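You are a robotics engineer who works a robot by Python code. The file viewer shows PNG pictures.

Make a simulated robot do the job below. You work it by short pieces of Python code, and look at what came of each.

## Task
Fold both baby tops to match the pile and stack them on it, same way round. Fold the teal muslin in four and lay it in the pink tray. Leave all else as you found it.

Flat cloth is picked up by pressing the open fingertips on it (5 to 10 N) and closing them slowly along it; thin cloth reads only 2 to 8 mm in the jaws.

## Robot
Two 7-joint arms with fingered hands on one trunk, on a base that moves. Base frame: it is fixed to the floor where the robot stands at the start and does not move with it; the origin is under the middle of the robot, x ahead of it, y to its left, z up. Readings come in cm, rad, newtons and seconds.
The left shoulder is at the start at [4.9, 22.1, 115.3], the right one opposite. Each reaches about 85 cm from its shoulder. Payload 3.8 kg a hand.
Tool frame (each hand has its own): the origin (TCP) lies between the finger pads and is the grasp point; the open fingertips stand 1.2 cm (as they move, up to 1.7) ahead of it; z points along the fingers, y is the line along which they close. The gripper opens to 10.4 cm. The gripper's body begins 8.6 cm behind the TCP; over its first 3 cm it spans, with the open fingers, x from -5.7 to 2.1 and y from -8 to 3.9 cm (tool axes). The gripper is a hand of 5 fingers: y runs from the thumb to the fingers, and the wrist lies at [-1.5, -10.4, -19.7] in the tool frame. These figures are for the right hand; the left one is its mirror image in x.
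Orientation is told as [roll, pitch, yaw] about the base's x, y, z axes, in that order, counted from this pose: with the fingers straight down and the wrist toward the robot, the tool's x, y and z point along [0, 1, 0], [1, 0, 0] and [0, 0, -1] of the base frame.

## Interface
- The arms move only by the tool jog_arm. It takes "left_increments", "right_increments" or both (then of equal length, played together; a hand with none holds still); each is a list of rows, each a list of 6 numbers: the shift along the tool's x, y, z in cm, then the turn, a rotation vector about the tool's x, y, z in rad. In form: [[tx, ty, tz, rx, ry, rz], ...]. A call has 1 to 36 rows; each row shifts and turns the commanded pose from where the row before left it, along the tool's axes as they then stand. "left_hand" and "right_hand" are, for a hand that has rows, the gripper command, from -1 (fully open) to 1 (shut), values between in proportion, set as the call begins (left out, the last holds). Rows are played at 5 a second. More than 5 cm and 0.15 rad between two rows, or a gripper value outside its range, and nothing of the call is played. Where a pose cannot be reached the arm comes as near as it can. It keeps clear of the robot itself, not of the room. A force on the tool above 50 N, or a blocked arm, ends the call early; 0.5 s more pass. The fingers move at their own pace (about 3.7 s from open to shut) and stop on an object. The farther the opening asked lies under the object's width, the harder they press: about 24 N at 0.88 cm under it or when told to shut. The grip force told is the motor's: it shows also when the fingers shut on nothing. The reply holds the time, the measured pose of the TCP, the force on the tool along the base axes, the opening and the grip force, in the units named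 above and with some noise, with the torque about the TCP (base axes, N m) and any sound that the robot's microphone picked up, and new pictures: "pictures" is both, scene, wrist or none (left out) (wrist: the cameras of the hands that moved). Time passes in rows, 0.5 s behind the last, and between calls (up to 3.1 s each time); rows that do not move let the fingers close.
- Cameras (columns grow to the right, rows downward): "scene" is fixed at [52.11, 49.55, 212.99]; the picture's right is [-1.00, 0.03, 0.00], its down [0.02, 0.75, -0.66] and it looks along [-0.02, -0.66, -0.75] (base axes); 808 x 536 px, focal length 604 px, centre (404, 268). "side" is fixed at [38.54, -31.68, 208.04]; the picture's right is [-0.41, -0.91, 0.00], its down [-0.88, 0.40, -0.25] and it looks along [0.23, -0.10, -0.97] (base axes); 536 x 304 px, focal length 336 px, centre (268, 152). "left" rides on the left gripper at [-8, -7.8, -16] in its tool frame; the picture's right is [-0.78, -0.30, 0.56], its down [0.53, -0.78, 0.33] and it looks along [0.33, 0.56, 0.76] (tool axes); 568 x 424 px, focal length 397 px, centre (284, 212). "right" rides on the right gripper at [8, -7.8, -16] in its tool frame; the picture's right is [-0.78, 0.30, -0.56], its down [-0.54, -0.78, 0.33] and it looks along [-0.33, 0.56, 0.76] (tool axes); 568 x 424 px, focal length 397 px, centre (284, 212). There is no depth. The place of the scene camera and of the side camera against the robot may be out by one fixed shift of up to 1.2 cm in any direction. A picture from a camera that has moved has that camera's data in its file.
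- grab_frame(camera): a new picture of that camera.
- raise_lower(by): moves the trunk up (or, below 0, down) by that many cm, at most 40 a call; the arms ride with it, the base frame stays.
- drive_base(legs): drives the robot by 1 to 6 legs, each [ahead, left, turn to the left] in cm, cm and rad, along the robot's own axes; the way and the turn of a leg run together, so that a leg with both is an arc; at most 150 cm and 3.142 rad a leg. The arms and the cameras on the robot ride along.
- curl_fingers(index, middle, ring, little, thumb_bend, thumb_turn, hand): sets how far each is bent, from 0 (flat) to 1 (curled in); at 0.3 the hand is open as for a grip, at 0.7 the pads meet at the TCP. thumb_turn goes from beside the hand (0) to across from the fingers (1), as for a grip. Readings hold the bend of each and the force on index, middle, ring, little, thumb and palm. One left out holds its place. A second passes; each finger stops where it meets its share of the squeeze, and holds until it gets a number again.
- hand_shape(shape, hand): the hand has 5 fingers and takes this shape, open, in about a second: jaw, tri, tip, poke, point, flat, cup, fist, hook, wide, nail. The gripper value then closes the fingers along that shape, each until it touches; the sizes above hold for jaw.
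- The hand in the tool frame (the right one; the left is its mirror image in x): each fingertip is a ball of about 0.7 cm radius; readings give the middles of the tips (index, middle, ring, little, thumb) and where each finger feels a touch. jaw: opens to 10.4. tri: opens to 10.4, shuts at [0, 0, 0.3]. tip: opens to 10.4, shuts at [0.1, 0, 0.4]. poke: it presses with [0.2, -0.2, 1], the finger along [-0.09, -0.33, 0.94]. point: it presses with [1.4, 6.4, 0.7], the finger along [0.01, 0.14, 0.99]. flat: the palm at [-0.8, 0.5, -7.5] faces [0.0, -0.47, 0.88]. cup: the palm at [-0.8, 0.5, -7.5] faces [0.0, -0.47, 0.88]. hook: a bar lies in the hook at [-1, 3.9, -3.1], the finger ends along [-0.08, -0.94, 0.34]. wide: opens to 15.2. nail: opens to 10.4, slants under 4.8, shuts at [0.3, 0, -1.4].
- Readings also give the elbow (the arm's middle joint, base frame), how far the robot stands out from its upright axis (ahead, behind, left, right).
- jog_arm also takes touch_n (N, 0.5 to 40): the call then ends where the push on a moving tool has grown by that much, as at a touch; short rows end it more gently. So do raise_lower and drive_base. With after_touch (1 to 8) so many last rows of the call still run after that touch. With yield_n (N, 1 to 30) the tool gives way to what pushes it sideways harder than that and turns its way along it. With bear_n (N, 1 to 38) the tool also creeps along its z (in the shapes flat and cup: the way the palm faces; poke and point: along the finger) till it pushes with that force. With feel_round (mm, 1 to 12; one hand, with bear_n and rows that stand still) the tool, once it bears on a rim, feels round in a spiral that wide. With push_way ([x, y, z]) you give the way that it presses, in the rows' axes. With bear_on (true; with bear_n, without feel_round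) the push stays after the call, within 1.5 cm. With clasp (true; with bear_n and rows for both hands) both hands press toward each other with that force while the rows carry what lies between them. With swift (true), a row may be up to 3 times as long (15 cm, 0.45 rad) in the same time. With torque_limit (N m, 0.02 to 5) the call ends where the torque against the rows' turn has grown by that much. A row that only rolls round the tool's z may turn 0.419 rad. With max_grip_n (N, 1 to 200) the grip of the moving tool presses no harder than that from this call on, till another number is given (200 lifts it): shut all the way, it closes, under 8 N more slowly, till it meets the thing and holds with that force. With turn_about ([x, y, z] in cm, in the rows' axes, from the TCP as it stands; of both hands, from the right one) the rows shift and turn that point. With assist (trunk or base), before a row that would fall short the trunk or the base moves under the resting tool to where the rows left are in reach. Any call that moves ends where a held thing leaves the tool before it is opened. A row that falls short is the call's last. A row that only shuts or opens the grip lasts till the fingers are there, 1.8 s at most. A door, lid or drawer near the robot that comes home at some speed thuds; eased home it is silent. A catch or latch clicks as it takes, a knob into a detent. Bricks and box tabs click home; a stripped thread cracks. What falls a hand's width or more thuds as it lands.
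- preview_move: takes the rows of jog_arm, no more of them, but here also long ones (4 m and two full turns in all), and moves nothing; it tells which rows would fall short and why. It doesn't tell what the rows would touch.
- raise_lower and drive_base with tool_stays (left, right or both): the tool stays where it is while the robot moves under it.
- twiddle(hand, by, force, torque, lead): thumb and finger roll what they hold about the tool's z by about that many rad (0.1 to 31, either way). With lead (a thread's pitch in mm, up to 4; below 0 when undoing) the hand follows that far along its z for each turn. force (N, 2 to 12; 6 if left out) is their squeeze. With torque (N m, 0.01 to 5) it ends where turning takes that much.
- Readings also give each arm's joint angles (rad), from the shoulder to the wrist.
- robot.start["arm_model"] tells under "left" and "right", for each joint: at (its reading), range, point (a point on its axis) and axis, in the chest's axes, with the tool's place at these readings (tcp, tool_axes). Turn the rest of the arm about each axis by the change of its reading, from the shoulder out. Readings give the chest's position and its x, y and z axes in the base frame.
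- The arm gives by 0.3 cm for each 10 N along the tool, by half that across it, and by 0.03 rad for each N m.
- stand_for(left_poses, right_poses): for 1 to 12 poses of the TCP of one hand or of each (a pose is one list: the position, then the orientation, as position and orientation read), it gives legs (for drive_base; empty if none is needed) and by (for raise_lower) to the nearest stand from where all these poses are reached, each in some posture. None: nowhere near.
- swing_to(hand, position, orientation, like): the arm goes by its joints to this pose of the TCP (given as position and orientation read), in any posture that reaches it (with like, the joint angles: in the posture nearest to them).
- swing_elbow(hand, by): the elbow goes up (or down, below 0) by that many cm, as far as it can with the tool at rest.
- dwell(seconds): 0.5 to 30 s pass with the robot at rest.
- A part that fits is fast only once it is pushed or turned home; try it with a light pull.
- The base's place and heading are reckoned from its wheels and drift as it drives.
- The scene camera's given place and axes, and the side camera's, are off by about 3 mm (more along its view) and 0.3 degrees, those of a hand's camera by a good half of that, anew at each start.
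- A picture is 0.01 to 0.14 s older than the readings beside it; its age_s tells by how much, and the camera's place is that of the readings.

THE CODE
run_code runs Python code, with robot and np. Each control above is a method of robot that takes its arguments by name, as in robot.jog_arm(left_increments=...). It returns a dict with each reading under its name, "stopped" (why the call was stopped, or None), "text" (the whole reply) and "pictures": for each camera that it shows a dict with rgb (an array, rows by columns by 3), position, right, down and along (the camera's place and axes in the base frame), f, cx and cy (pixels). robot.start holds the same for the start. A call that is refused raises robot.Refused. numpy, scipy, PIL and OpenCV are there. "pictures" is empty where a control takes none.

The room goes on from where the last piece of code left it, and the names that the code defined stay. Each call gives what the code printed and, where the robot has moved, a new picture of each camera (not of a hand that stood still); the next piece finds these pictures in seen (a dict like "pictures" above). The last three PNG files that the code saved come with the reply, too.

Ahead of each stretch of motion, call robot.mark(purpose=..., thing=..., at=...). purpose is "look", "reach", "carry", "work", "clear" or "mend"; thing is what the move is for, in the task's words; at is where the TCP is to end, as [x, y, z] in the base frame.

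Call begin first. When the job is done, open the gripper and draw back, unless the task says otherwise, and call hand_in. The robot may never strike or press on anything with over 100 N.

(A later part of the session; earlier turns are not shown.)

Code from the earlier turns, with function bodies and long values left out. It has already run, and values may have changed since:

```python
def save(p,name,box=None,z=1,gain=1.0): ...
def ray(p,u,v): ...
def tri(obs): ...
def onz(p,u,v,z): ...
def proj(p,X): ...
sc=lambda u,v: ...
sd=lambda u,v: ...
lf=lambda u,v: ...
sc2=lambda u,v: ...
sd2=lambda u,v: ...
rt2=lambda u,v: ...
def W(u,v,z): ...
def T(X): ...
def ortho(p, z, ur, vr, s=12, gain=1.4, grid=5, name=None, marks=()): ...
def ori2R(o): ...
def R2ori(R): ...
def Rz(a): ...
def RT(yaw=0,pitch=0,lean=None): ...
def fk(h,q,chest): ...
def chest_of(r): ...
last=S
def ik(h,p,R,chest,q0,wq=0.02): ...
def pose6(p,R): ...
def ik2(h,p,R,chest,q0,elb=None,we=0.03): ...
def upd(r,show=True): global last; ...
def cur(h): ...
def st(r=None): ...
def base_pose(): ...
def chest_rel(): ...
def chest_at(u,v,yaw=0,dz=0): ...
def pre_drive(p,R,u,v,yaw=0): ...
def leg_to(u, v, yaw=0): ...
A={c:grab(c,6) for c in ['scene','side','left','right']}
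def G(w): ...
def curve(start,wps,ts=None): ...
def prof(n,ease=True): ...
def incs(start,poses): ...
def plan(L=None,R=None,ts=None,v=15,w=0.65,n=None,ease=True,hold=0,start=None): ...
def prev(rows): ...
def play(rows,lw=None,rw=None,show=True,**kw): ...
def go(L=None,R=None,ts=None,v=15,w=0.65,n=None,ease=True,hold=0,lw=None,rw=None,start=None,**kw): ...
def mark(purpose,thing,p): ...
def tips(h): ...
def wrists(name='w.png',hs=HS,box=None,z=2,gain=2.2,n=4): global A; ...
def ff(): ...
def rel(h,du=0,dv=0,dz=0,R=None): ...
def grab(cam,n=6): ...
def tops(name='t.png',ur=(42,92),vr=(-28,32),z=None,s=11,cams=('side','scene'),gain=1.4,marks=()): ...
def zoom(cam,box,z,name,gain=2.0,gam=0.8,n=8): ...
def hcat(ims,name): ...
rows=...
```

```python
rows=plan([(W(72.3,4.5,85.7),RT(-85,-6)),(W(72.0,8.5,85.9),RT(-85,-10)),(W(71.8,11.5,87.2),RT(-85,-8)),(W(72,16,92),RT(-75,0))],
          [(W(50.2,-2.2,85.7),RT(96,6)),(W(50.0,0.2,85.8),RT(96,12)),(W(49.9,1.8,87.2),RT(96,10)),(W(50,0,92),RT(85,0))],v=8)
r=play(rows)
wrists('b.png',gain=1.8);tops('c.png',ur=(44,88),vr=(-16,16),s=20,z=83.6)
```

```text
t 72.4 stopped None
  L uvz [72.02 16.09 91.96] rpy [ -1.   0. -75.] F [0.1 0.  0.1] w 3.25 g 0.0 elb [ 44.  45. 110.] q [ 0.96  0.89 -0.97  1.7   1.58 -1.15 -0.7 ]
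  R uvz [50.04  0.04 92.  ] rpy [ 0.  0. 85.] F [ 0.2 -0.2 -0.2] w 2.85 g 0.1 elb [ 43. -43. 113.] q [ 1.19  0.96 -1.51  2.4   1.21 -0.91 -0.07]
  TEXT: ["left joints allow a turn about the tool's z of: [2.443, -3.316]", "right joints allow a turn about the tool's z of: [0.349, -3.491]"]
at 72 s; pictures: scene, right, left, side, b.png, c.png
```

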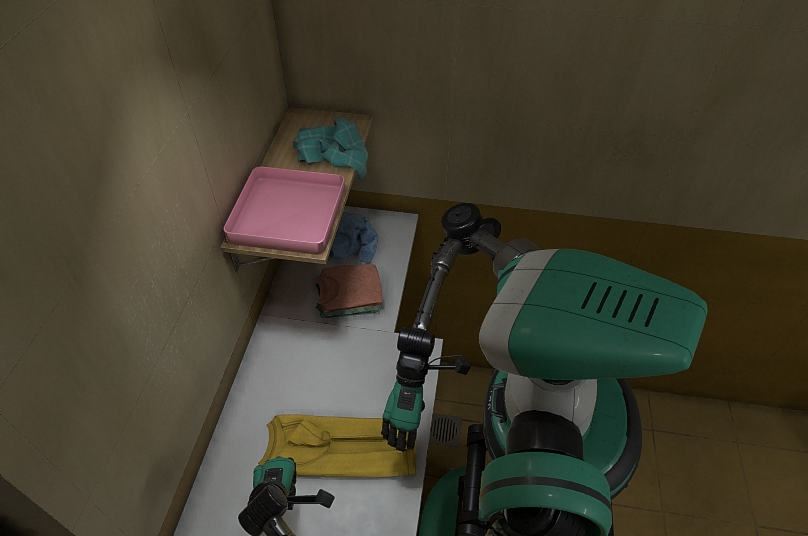

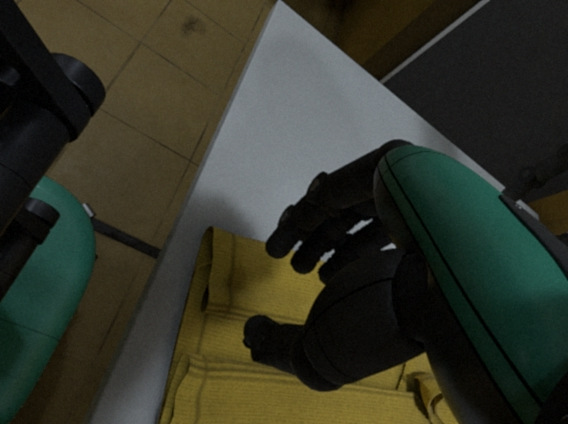

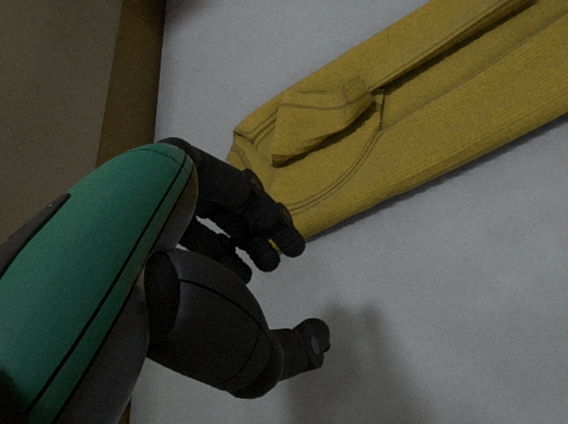

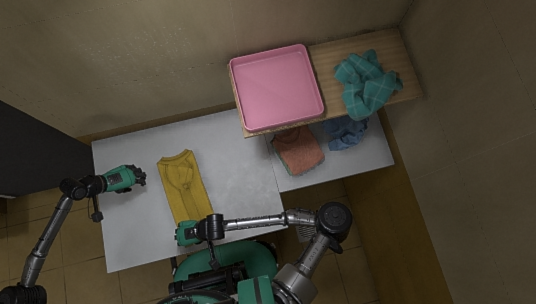

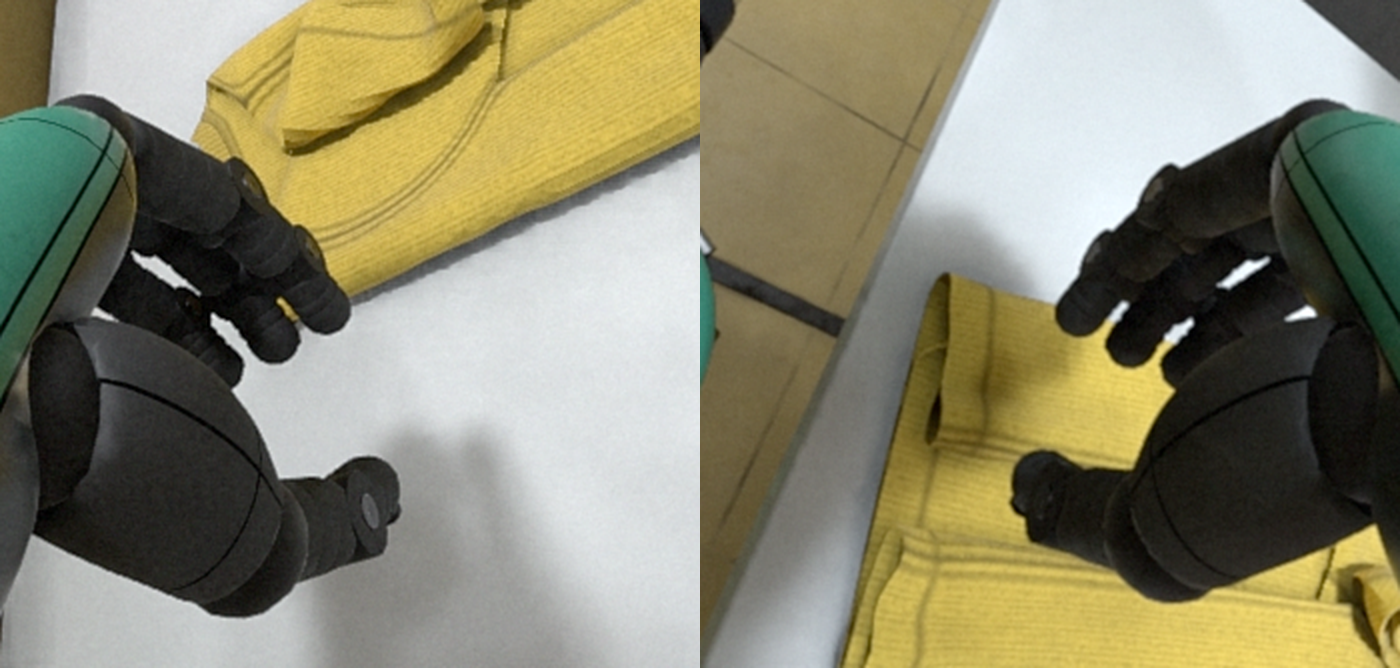

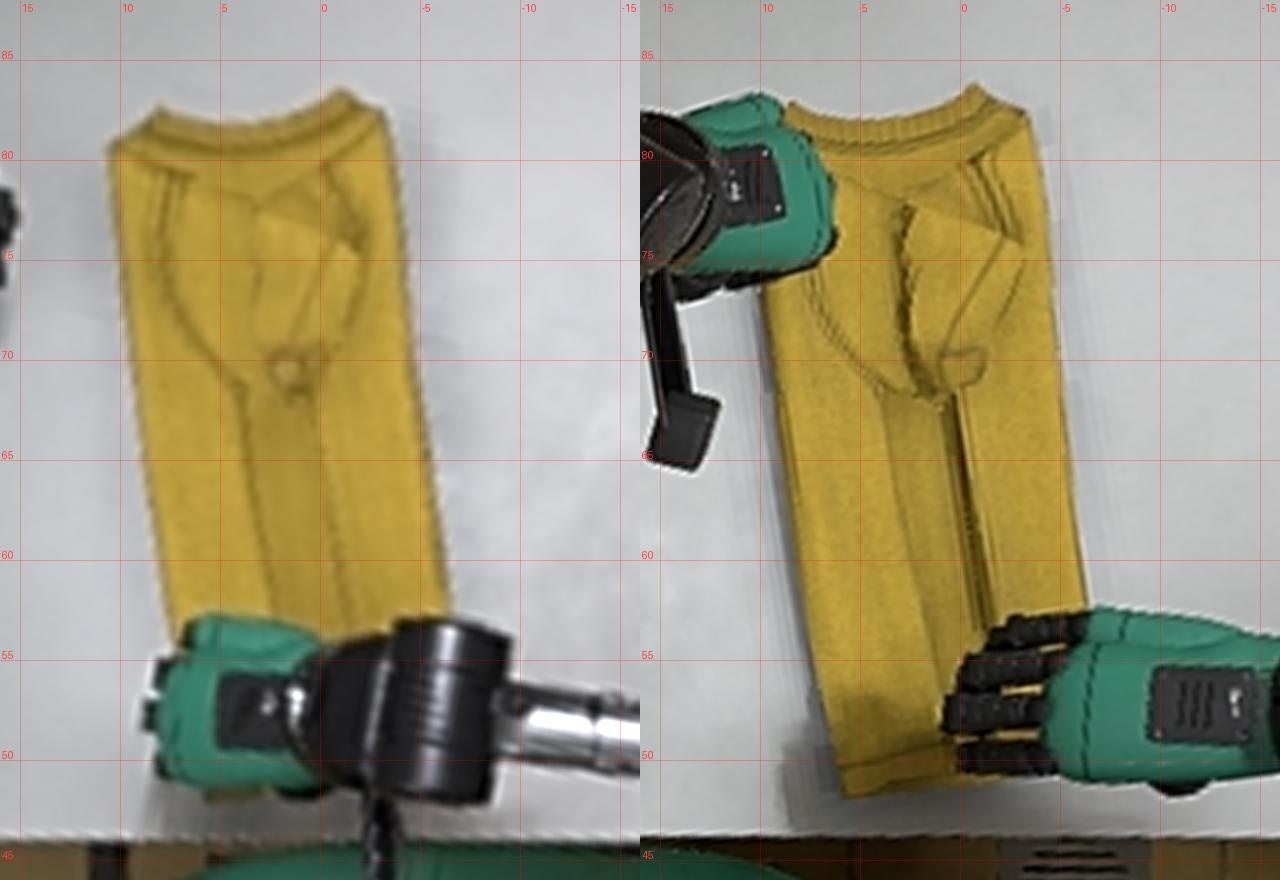

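```python
zoom('left',(210,50,410,190),6,'a.png',2.2,n=12)
zoom('scene',(255,400,355,490),10,'b.png',1.7,n=12)
```

```text
at 72 s; pictures: a.png, b.png
```

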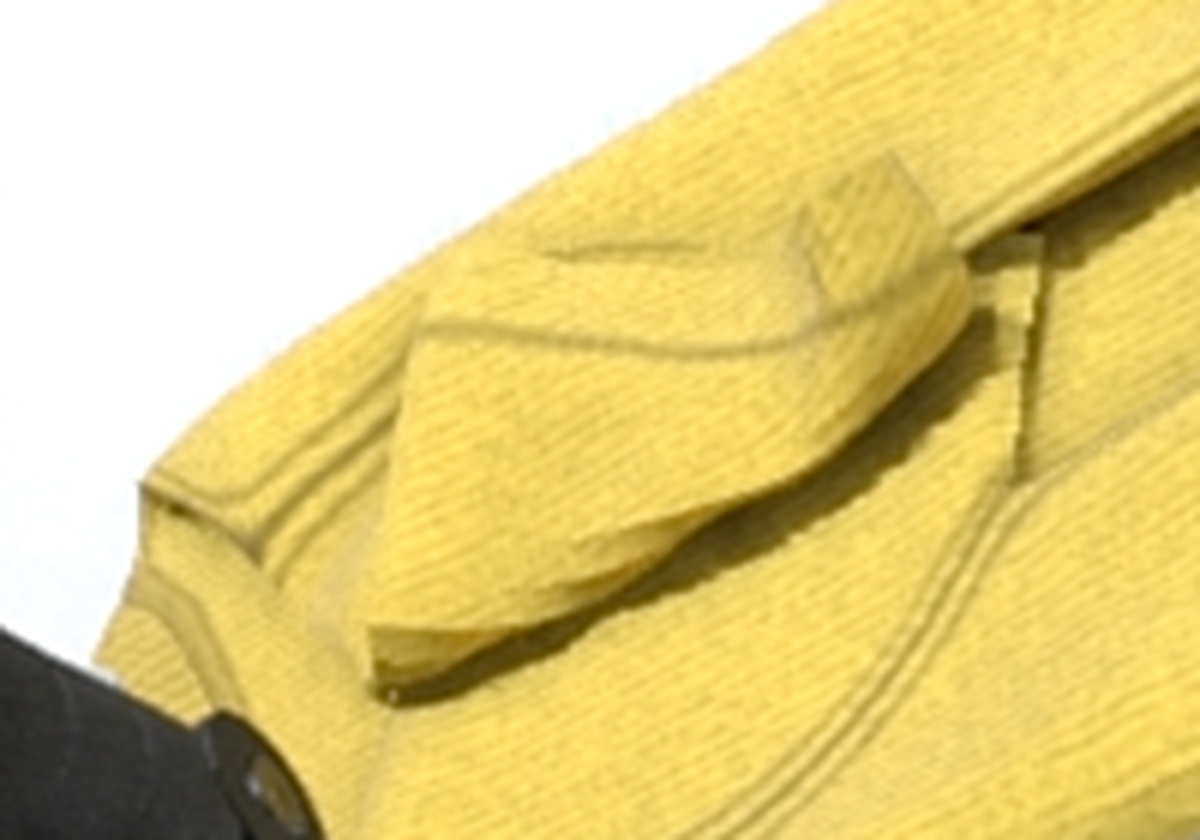

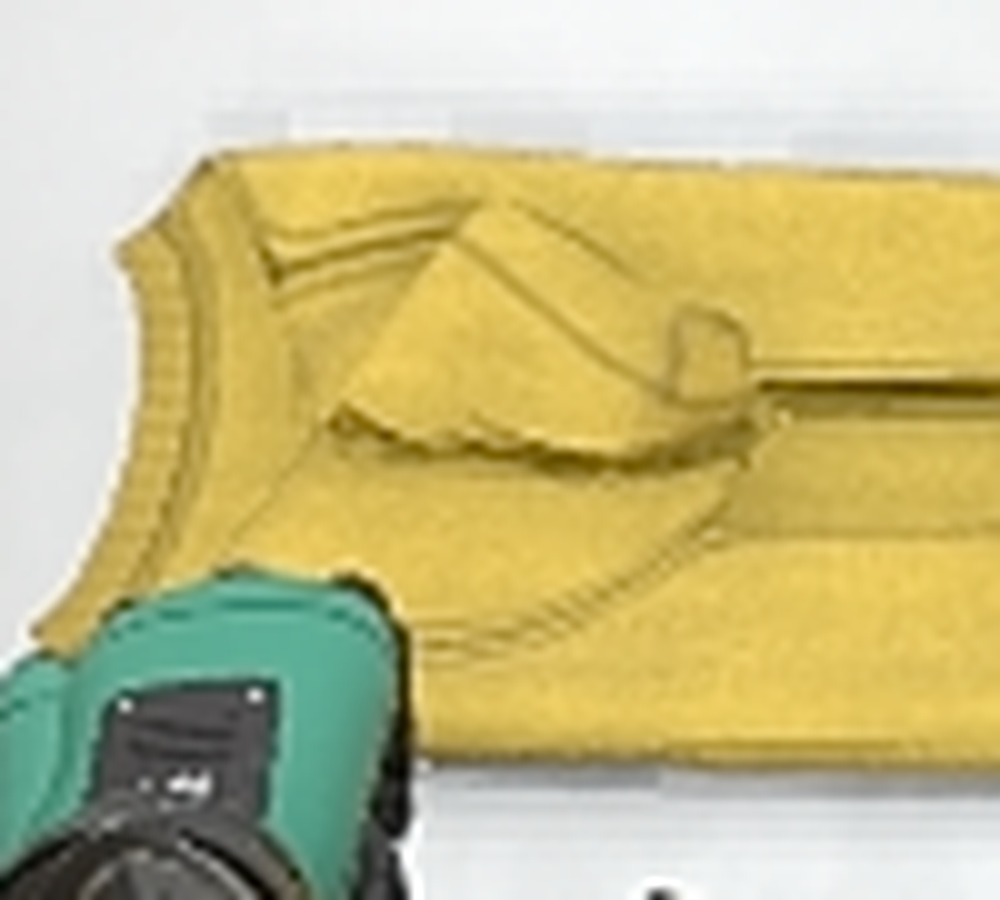

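```python
a=lambda u,v:(A['left'],210+u/6,50+v/6); b=lambda u,v:(A['scene'],255+u/10,400+v/10)
for k,o in {'ridge top far':[a(372,628),b(345,405)],'stitch at top edge':[a(418,326),b(452,235)],'cuff low corner':[a(892,152),b(745,320)],'left pit':[a(1020,485),b(712,540)],'shoulderR':[a(143,484),b(212,160)],'stitch bend':[a(825,325),b(672,395)]}.items():
    x,e=tri(o);print(k,T(x),e)
```

```text
ridge top far [76.85  2.82 85.4 ] [0.21, 0.21]
stitch at top edge [75.36 -1.22 86.  ] [0.25, 0.25]
cuff low corner [68.32  0.03 86.2 ] [0.16, 0.16]
left pit [67.94  4.84 85.5 ] [0.18, 0.18]
shoulderR [82.05 -3.34 83.7 ] [0.21, 0.21]
stitch bend [69.6  1.9 86. ] [0.12, 0.12]
at 72 s; pictures: none, as the robot has not moved
```

```python
mark('work','yellow baby top, brush the right sleeve flat',W(73.5,9,85.3))
rows=plan([(W(73.3,7,90),RT(-83,-6)),(W(73.8,0.2,87.0),RT(-85,-14))],[(W(52,-11,95),RT(95,0)),(W(56,-22,97),RT(105,0))],v=14)
if 'every row' in prev(rows)['text']:
    r=play(rows)
    r=go([rel('left',0,0,-2.2)],n=6,ease=False,touch_n=0.8)
    wrists('b.png',hs=['left'],gain=1.8);print(tips('left'))
```

```text
preview 12 rows: every row is in reach
left fingertips at the last pose, as now bent (base frame): [[71.9, -15.2, 86.1], [73.6, -15.4, 86.1], [75.3, -15.6, 86.4], [76.6, -16.3, 87.7], [72.9, -10.7, 87.3]]
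right fingertips at the last pose, as now bent (base frame): [[50.2, -29.6, 96.7], [51.9, -29.5, 96.8], [53.6, -29.3, 97.0], [55.0, -29.0, 98.3], [51.2, -34.1, 96.8]]
t 75.3 stopped None
  L uvz [73.86  0.09 87.03] rpy [  0.  14. -85.] F [ 0.5  0.3 -0.1] w 3.25 g 0.0 elb [ 52.  30. 109.] q [ 1.15  0.31 -1.23  1.3   1.29 -1.26 -0.61]
  R uvz [ 55.92 -22.04  97.07] rpy [ -0.  -0. 105.] F [-0.3  0.1  0. ] w 2.85 g 0.2 elb [ 32. -49. 120.] q [ 1.23  1.45 -1.28  2.11  2.09 -1.27 -1.31]
  TEXT: ["left joints allow a turn about the tool's z of: [0.873, -2.269]", "right joints allow a turn about the tool's z of: [1.047, -2.443]"]
t 76.3 stopped stopped in row 3 (left hand): the force on the tool changed by as much as was asked; the commanded pose now lies on the row's line, as far along as the tool got
  L uvz [73.85  0.16 86.73] rpy [  0.  14. -85.] F [0.1 0.1 0. ] w 3.25 g 0.0 elb [ 52.  30. 109.] q [ 1.15  0.3  -1.23  1.29  1.29 -1.26 -0.61]
  R uvz [ 55.88 -21.98  97.06] rpy [ -0.   0. 105.] F [ 0.   0.  -0.1] w 2.85 g 0.1 elb [ 32. -49. 120.] q [ 1.23  1.45 -1.28  2.11  2.09 -1.27 -1.31]
  TEXT: ["left joints allow a turn about the tool's z of: [0.873, -2.269]", "stopped in row 3 (left hand): the force on the tool changed by as much as was asked; the commanded pose now lies on the row's line, as far along as the tool got"]
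[[73.44 -1.99 85.85]
 [75.09 -1.83 85.81]
 [76.8  -1.78 86.05]
 [78.23 -2.27 87.4 ]
 [73.68  2.53 86.98]]
at 76 s; pictures: scene, right, left, side, b.png
```

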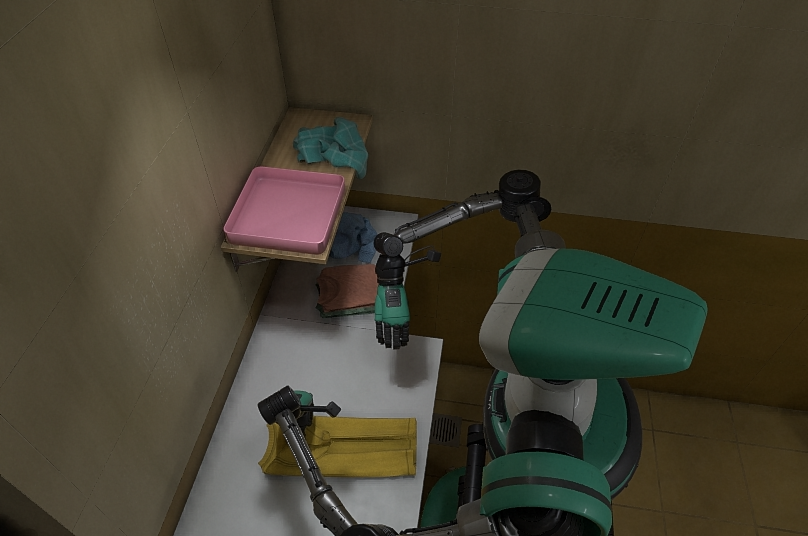

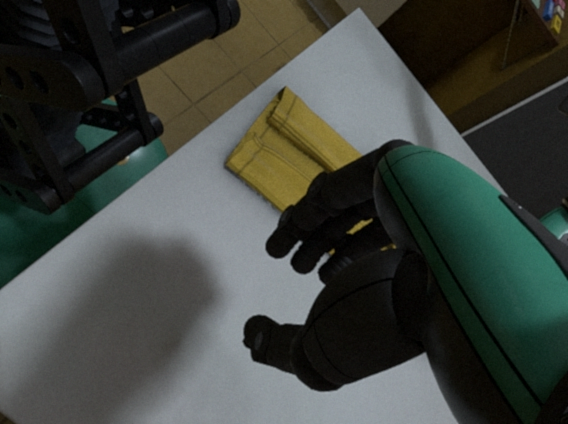

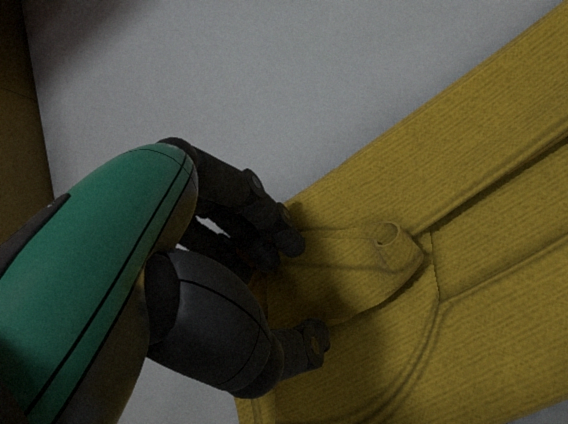

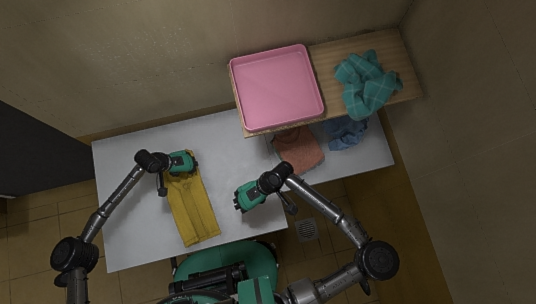

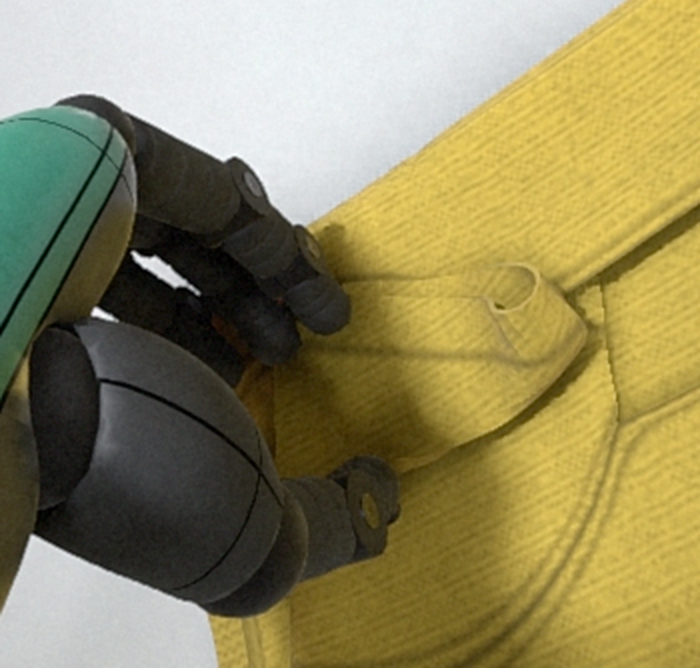

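```python
r=go([(W(73.8,0.5,85.2),RT(-85,-14))],n=4,hold=2)
wrists('b.png',hs=['left'],gain=1.8);print(tips('left'))
```

```text
t 77.6 stopped None
  L uvz [73.87  0.52 85.32] rpy [  0.  14. -85.] F [0.4 0.  0.8] w 3.25 g 0.2 elb [ 52.  30. 108.] q [ 1.13  0.3  -1.23  1.27  1.28 -1.24 -0.63]
  R uvz [ 55.88 -21.98  97.06] rpy [ -0.   0. 105.] F [ 0.2  0.2 -0.1] w 2.85 g 0.1 elb [ 32. -49. 120.] q [ 1.23  1.45 -1.28  2.11  2.09 -1.27 -1.31]
  TEXT: ["left joints allow a turn about the tool's z of: [0.873, -2.793]"]
[[73.45 -1.63 84.42]
 [75.11 -1.47 84.39]
 [76.82 -1.41 84.63]
 [78.25 -1.91 85.97]
 [73.69  2.88 85.59]]
at 78 s; pictures: scene, left, side, b.png
```

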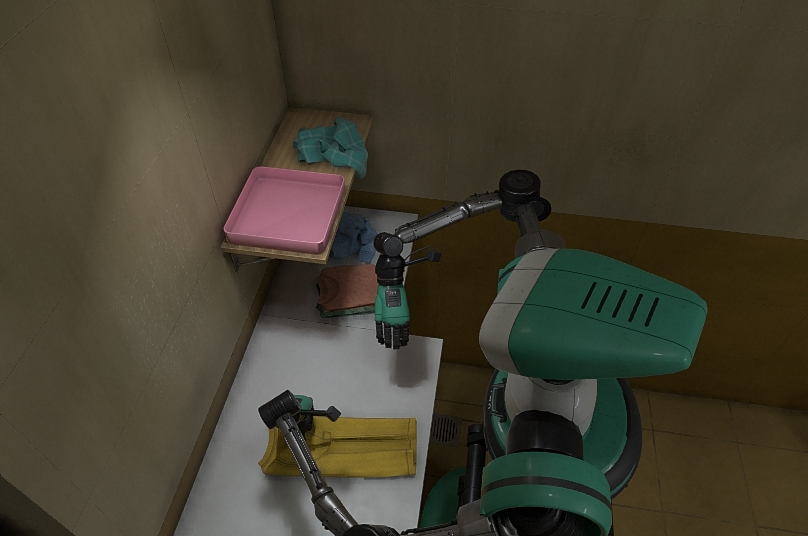

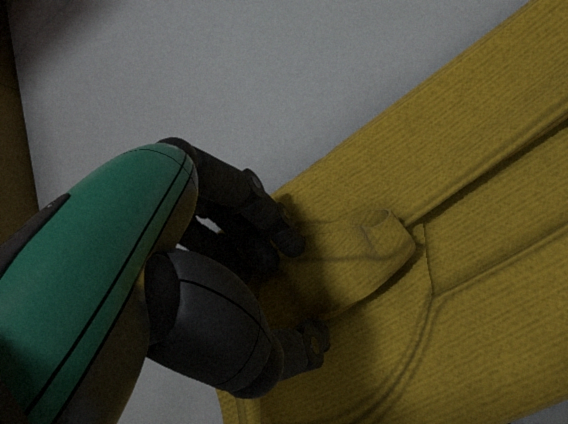

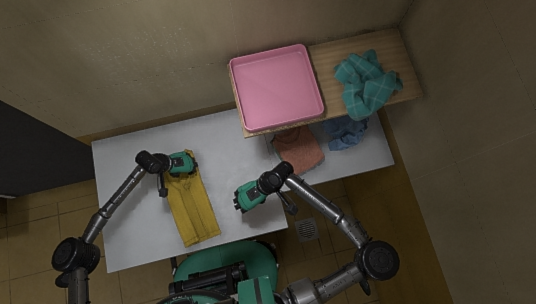

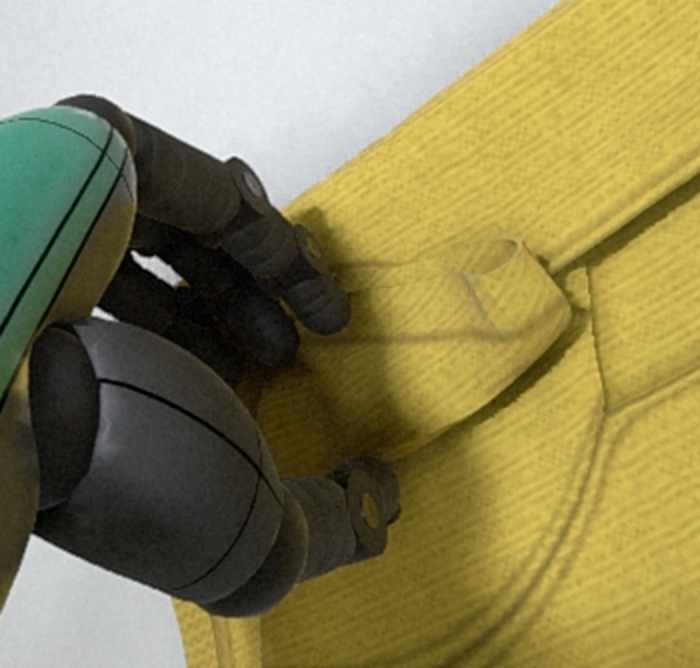

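```python
r=go([(W(73.7,1.5,85.5),RT(-85,-16)),(W(73.5,4.0,85.7),RT(-85,-20))],v=5)
wrists('b.png',hs=['left'],gain=1.8);tops('c.png',ur=(44,88),vr=(-16,16),s=20,z=83.6)
```

```text
t 79.4 stopped None
  L uvz [73.51  3.99 85.62] rpy [ -0.  20. -85.] F [-0.2 -0.1  0. ] w 3.25 g 0.1 elb [ 52.  31. 109.] q [ 1.15  0.35 -1.25  1.31  1.26 -1.33 -0.61]
  R uvz [ 55.88 -21.99  97.05] rpy [ -0.   0. 105.] F [0.1 0.2 0. ] w 2.85 g 0.0 elb [ 32. -49. 120.] q [ 1.23  1.45 -1.28  2.11  2.09 -1.27 -1.31]
  TEXT: ["left joints allow a turn about the tool's z of: [0.873, -2.967]"]
at 79 s; pictures: scene, left, side, b.png, c.png
```

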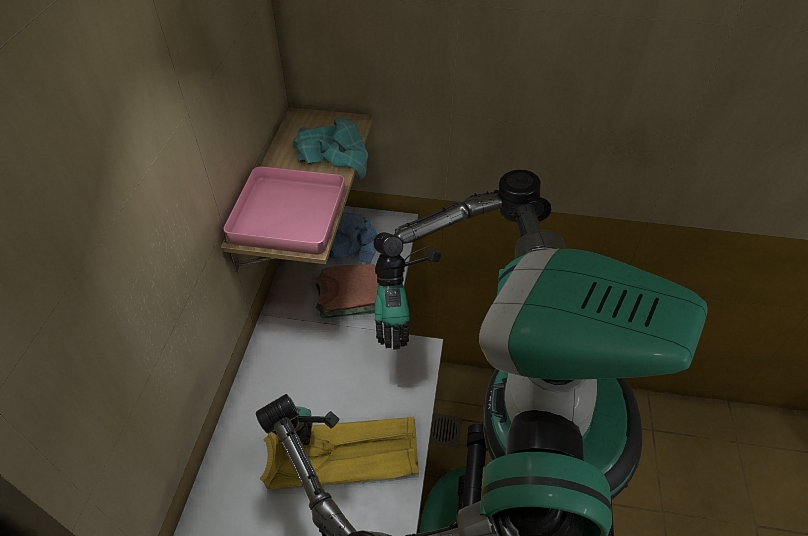

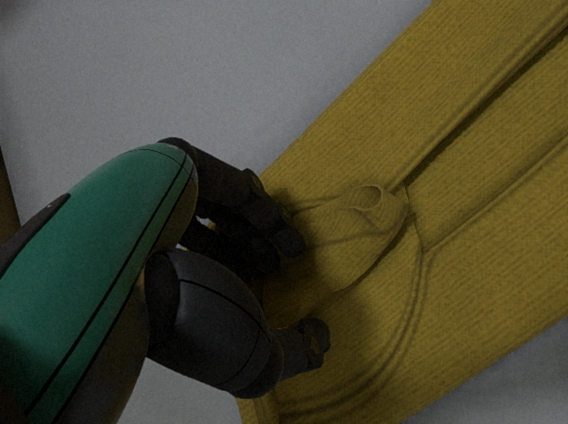

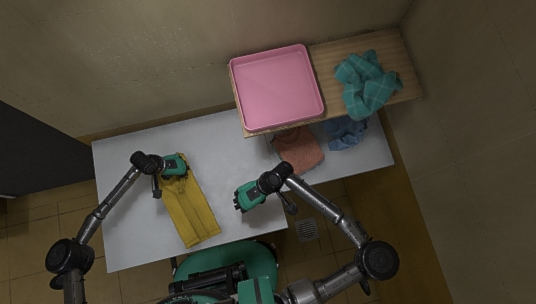

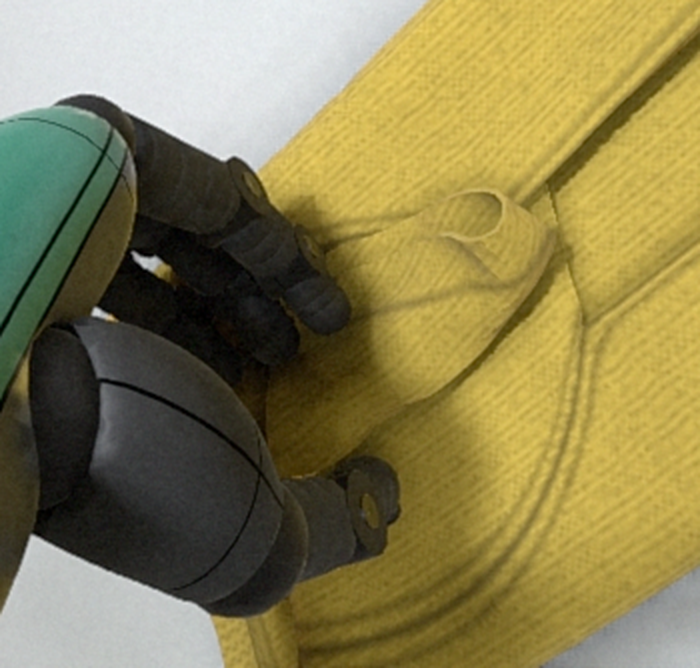

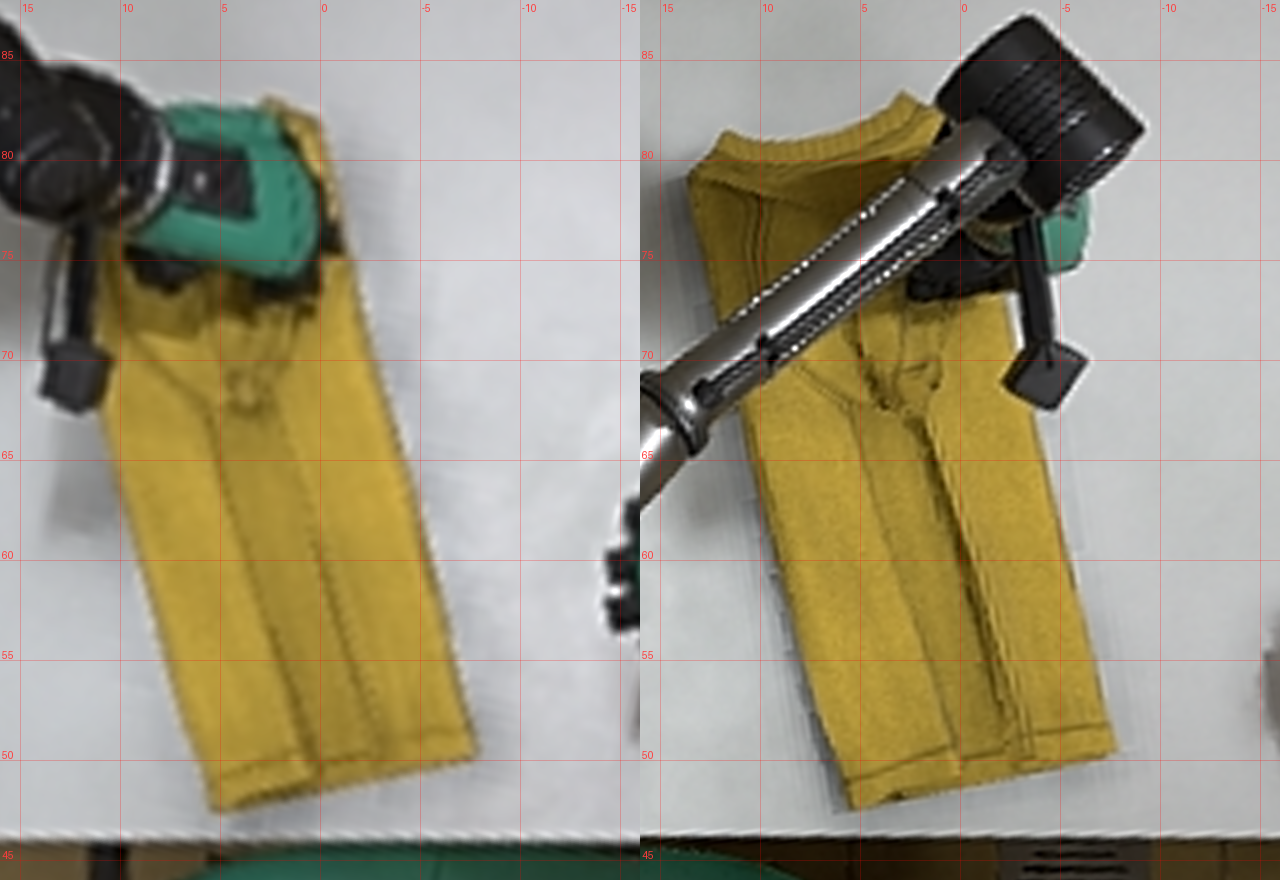

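```python
def sim(h,poses,q0=None,chest=None,show=True):
    chest=chest or chest_of(last);q=np.array(q0 if q0 is not None else last[h+'_joint angles'])
    for p,R in poses:
        q,e=ik2(h,p,R,chest,q);P=fk(h,q,chest)[2]
        if show: print(T(p).round(0),'q',q,'err',round(e,2),'elb',T(P[3]).round(0),'wr',T(P[5]).round(0))
    return q
Hc=np.array([48.8,-1.3]);es=np.array([0.967,0.254]);et=np.array([-0.254,0.967])
def SP(s,t,z): x=Hc+s*es+t*et;return W(x[0],x[1],z)
wp=[(W(75,6,89),RT(-50,-10)),(W(77.9,6.4,87.5),RT(-10,-7)),(SP(30,0,84.5),RT(-10,-7)),(SP(25,0,92),RT(-10,0)),(SP(17,0,96),RT(-12,5)),(SP(10,0,92),RT(-14,10)),(SP(4.5,0,86.5),RT(-16,12))]
sim('left',wp)
prev(plan(wp))
print()
wr=[(W(60,-12,97),RT(150,0)),(W(63,2,92),RT(194,0)),(W(63,2,85),RT(194,10)),(W(58,0,102),RT(180,0)),(W(60,-12,106),RT(110,0)),(W(60,-28,106),RT(50,25)),(W(66,-42,104),RT(16,50)),(W(79,-39,101),RT(16,50)),(W(67,-43,89),RT(16,15))]
sim('right',wr)
prev(plan(R=wr))
```

```text
[75.  6. 89.] q [ 1.18  0.58 -1.29  1.58  1.15 -1.12  0.09] err 0.0 elb [ 50.  37. 111.] wr [ 72.  12. 110.]
[78.  6. 88.] q [ 1.19  0.52 -1.36  1.58  0.76 -1.21  0.94] err 0.0 elb [ 51.  36. 110.] wr [ 70.   9. 108.]
[78.  6. 84.] q [ 1.1   0.5  -1.33  1.53  0.69 -1.18  0.91] err 0.0 elb [ 50.  35. 108.] wr [ 70.   9. 105.]
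[73.  5. 92.] q [ 1.25  0.63 -1.43  1.91  0.65 -1.3   1.17] err 0.0 elb [ 50.  39. 112.] wr [ 63.   8. 112.]
[65.  3. 96.] q [ 1.39  0.68 -1.57  2.23  0.6  -1.43  1.41] err 0.0 elb [ 51.  40. 116.] wr [ 54.   7. 115.]
[58.  1. 92.] q [ 0.08  0.25 -0.82  2.38 -0.29 -1.53  0.57] err 0.0 elb [29. 29. 93.] wr [ 46.   6. 110.]
[53. -0. 86.] q [-0.13  0.34 -0.93  2.37 -0.51 -1.3   0.68] err 0.0 elb [23. 31. 94.] wr [ 40.   5. 104.]
preview 41 rows: every row is in reach
left fingertips at the last pose, as now bent (base frame): [[54.0, -11.3, 86.6], [54.8, -9.8, 86.6], [55.5, -8.2, 86.8], [56.1, -7.0, 88.3], [50.2, -8.7, 85.7]]

[ 60. -12.  97.] q [ 1.5   0.84 -1.53  1.77  2.1  -1.61 -1.7 ] err 0.0 elb [ 48. -40. 119.] wr [ 70. -16. 117.]
[63.  2. 92.] q [ 1.57  0.12 -1.76  1.22  2.05 -1.79 -2.29] err 0.0 elb [ 55. -21. 119.] wr [ 73.   6. 112.]
[63.  2. 85.] q [ 1.36 -0.07 -1.76  0.78  1.97 -1.92 -2.49] err 0.0 elb [ 54. -15. 113.] wr [ 76.   7. 103.]
[ 58.   0. 102.] q [ 1.71  0.37 -1.65  1.6   2.24 -1.73 -1.89] err 0.0 elb [ 54. -28. 123.] wr [ 68.   2. 122.]
[ 60. -12. 106.] q [ 1.42  1.06 -1.19  1.99  2.09 -1.43 -1.01] err 0.0 elb [ 43. -44. 119.] wr [ 65. -21. 126.]
[ 60. -28. 106.] q [ 1.8   1.98 -1.76  2.24  2.32 -0.77 -0.98] err 0.0 elb [ 17. -48. 120.] wr [ 50. -43. 119.]
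[ 66. -42. 104.] q [ 2.33  2.32 -2.3   2.05  2.41 -0.41 -1.33] err 0.0 elb [ 13. -43. 108.] wr [ 45. -49. 109.]
[ 79. -39. 101.] q [ 0.66  1.56 -1.04  1.75  1.26  0.4   0.19] err 0.0 elb [ 29. -49. 120.] wr [ 58. -46. 106.]
[ 67. -43.  89.] q [ 0.14  1.81 -0.75  1.85  0.52  0.12  1.04] err 0.0 elb [ 28. -49. 127.] wr [ 53. -49. 105.]
preview 88 rows: right hand would fall short: row 6, 7, 8, 9, 10, 11, 12, 25, 26, 27 (row 6: the arm would meet the other arm; short by 0.6 cm and 0.017 rad; another posture of the arm reaches the last pose; with assist the robot looks for a place from which the rows are in reach)
right fingertips at the last pose, as now bent (base frame): [[60.2, -53.6, 89.2], [60.4, -55.3, 89.3], [60.6, -56.9, 89.6], [60.5, -58.4, 90.8], [56.0, -54.6, 88.2]]
at 79 s; pictures: scene, side
```

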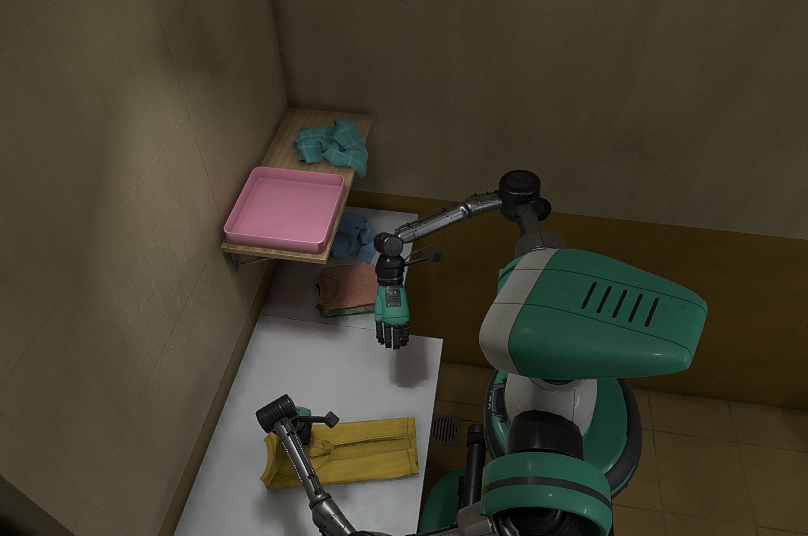

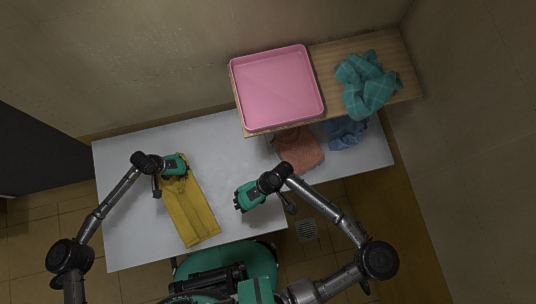

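```python
mark('reach','yellow baby top, neck end',W(77.9,6.4,84.5))
r=go([(W(73.8,4.2,88),RT(-75,-16)),(W(76,5.5,89),RT(-40,-10)),(W(77.9,6.4,87.5),RT(-10,-7))],v=10,w=0.7,lw=3.4)
A['left']=grab('left');A['scene']=grab('scene')
hcat([ortho(A['left'],83.6,(66,88),(-4,18),28,2.2,grid=2,marks=tips('left')),ortho(A['scene'],83.6,(66,88),(-4,18),28,1.6,grid=2)],'b.png');print(tips('left'))
```

```text
t 83.3 stopped None
  L uvz [77.84  6.41 87.53] rpy [  0.   7. -10.] F [-0.1  0.1  0. ] w 3.41 g 0.0 elb [ 50.  35. 107.] q [ 1.02  0.48 -1.15  1.58  0.64 -1.3   0.83]
  R uvz [ 55.89 -21.98  97.05] rpy [ -0.   0. 105.] F [0. 0. 0.] w 2.85 g 0.0 elb [ 32. -49. 120.] q [ 1.23  1.45 -1.29  2.11  2.09 -1.27 -1.31]
  TEXT: ["left joints allow a turn about the tool's z of: [1.745, -1.745]"]
[[80.04  5.41 86.92]
 [80.34  7.   86.83]
 [80.79  8.72 87.17]
 [81.23 10.02 88.53]
 [75.38  6.88 87.53]]
at 83 s; pictures: scene, left, side, b.png
```

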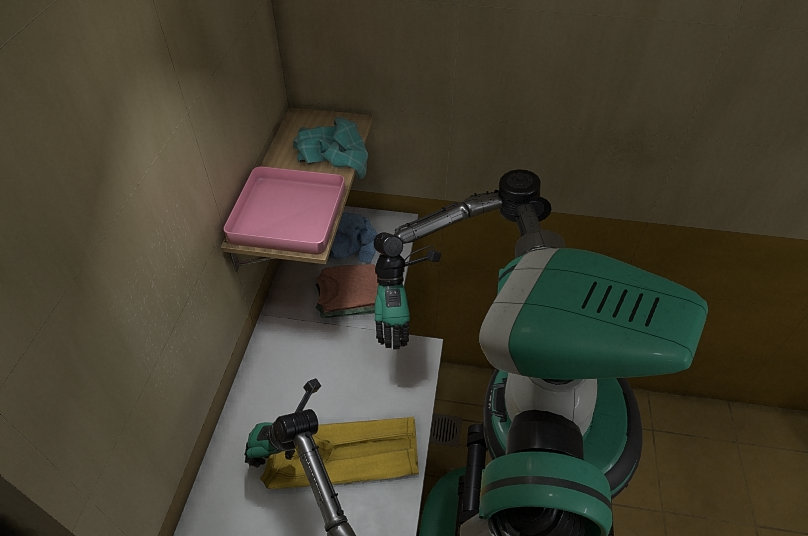

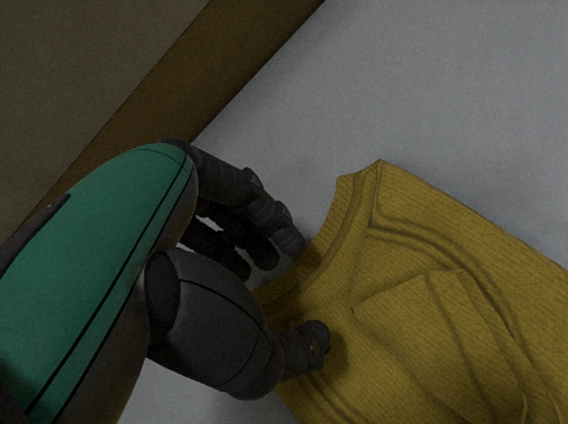

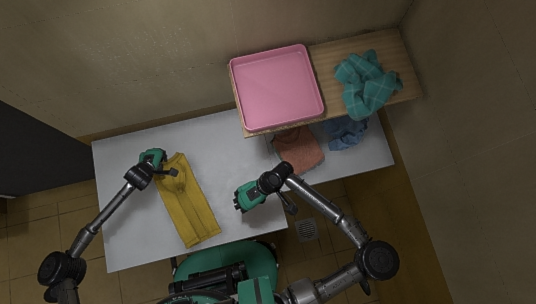

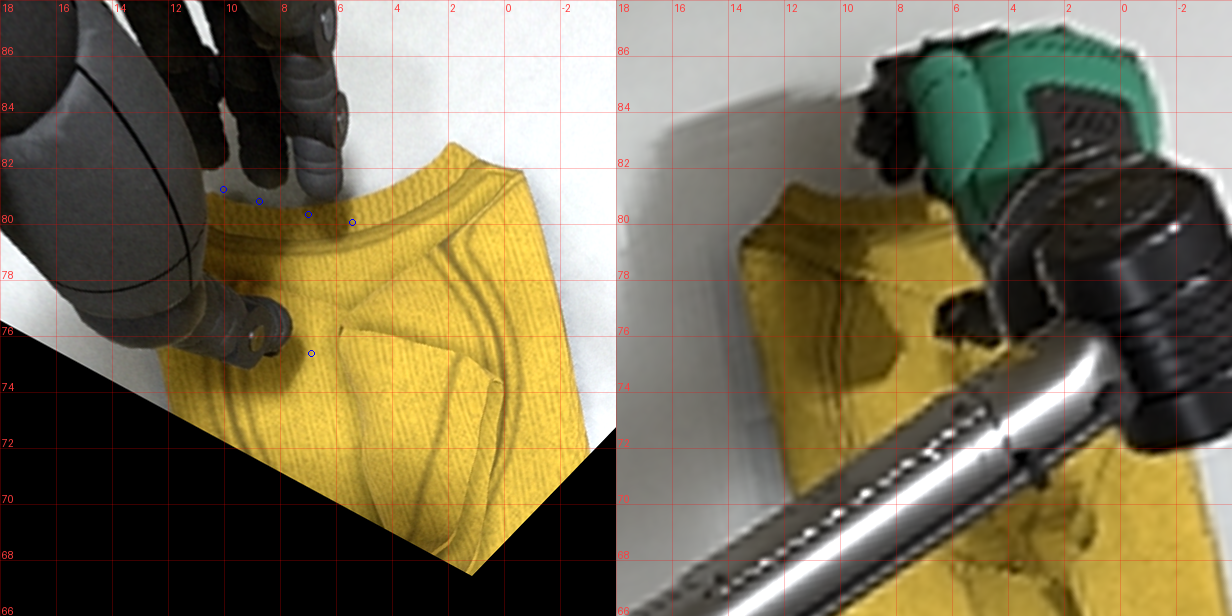

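```python
r=go([(W(77.2,5.5,84.9),RT(-10,-6))],n=5,hold=4,bear_n=7)
mark('work','yellow baby top, fold in half',SP(9,-0.8,87))
r=go([rel('left')],n=1,hold=5,bear_n=7,lw=0,max_grip_n=12)
print(last['left_fingertips'])
zoom('left',(150,100,568,424),2.4,'a.png',2.2)
r=go([(SP(28.3,-0.7,87.5),RT(-10,-3)),(SP(25,-0.7,91),RT(-10,2)),(SP(19.5,-0.7,93.8),RT(-10,8))],v=8)
zoom('left',(150,100,568,424),2.4,'b.png',2.2);tops('c.png',ur=(42,88),vr=(-16,20),s=18,z=83.6)
```

```text
t 85.6 stopped None
  L uvz [77.17  5.53 84.02] rpy [  0.   6. -10.] F [-0.1  1.   8. ] w 3.25 g 0.1 elb [ 49.  34. 105.] q [ 0.96  0.46 -1.18  1.56  0.56 -1.23  0.87]
  R uvz [ 55.79 -21.97  97.08] rpy [ -0.   0. 105.] F [0. 0. 0.] w 2.85 g 0.1 elb [ 32. -49. 120.] q [ 1.23  1.45 -1.29  2.11  2.09 -1.27 -1.31]
  TEXT: ["left joints allow a turn about the tool's z of: [1.745, -1.745]"]
t 88.5 stopped None
  L uvz [77.07  5.49 83.88] rpy [  0.   6. -10.] F [-1.   1.3  7.4] w 0.0 g 12.3 elb [ 49.  34. 105.] q [ 0.96  0.46 -1.18  1.55  0.57 -1.23  0.86]
  R uvz [ 55.79 -21.97  97.09] rpy [ -0.   0. 105.] F [0.3 0.  0. ] w 2.85 g 0.0 elb [ 32. -49. 120.] q [ 1.23  1.45 -1.29  2.11  2.09 -1.27 -1.31]
  TEXT: ["left joints allow a turn about the tool's z of: [1.745, -1.745]"]
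[[-0.67, 0.39, 0.38], [1.28, 0.2, 0.39], [2.78, 0.09, 0.13], [4.33, 0.19, -1.19], [-0.04, -1.14, 0.41]]
t 92.0 stopped None
  L uvz [67.86  3.06 93.39] rpy [  0.  -8. -10.] F [0.4 0.4 0. ] w 0.0 g 12.1 elb [ 47.  38. 105.] q [ 0.92  0.59 -1.2   2.15  0.3  -1.5   1.14]
  R uvz [ 55.87 -22.    97.06] rpy [ -0.   0. 105.] F [ 0.1 -0.1 -0.2] w 2.85 g 0.0 elb [ 32. -49. 120.] q [ 1.23  1.45 -1.29  2.11  2.09 -1.27 -1.31]
  TEXT: ["left joints allow a turn about the tool's z of: [4.014, -0.698]"]
at 92 s; pictures: scene, left, side, a.png, b.png, c.png
```

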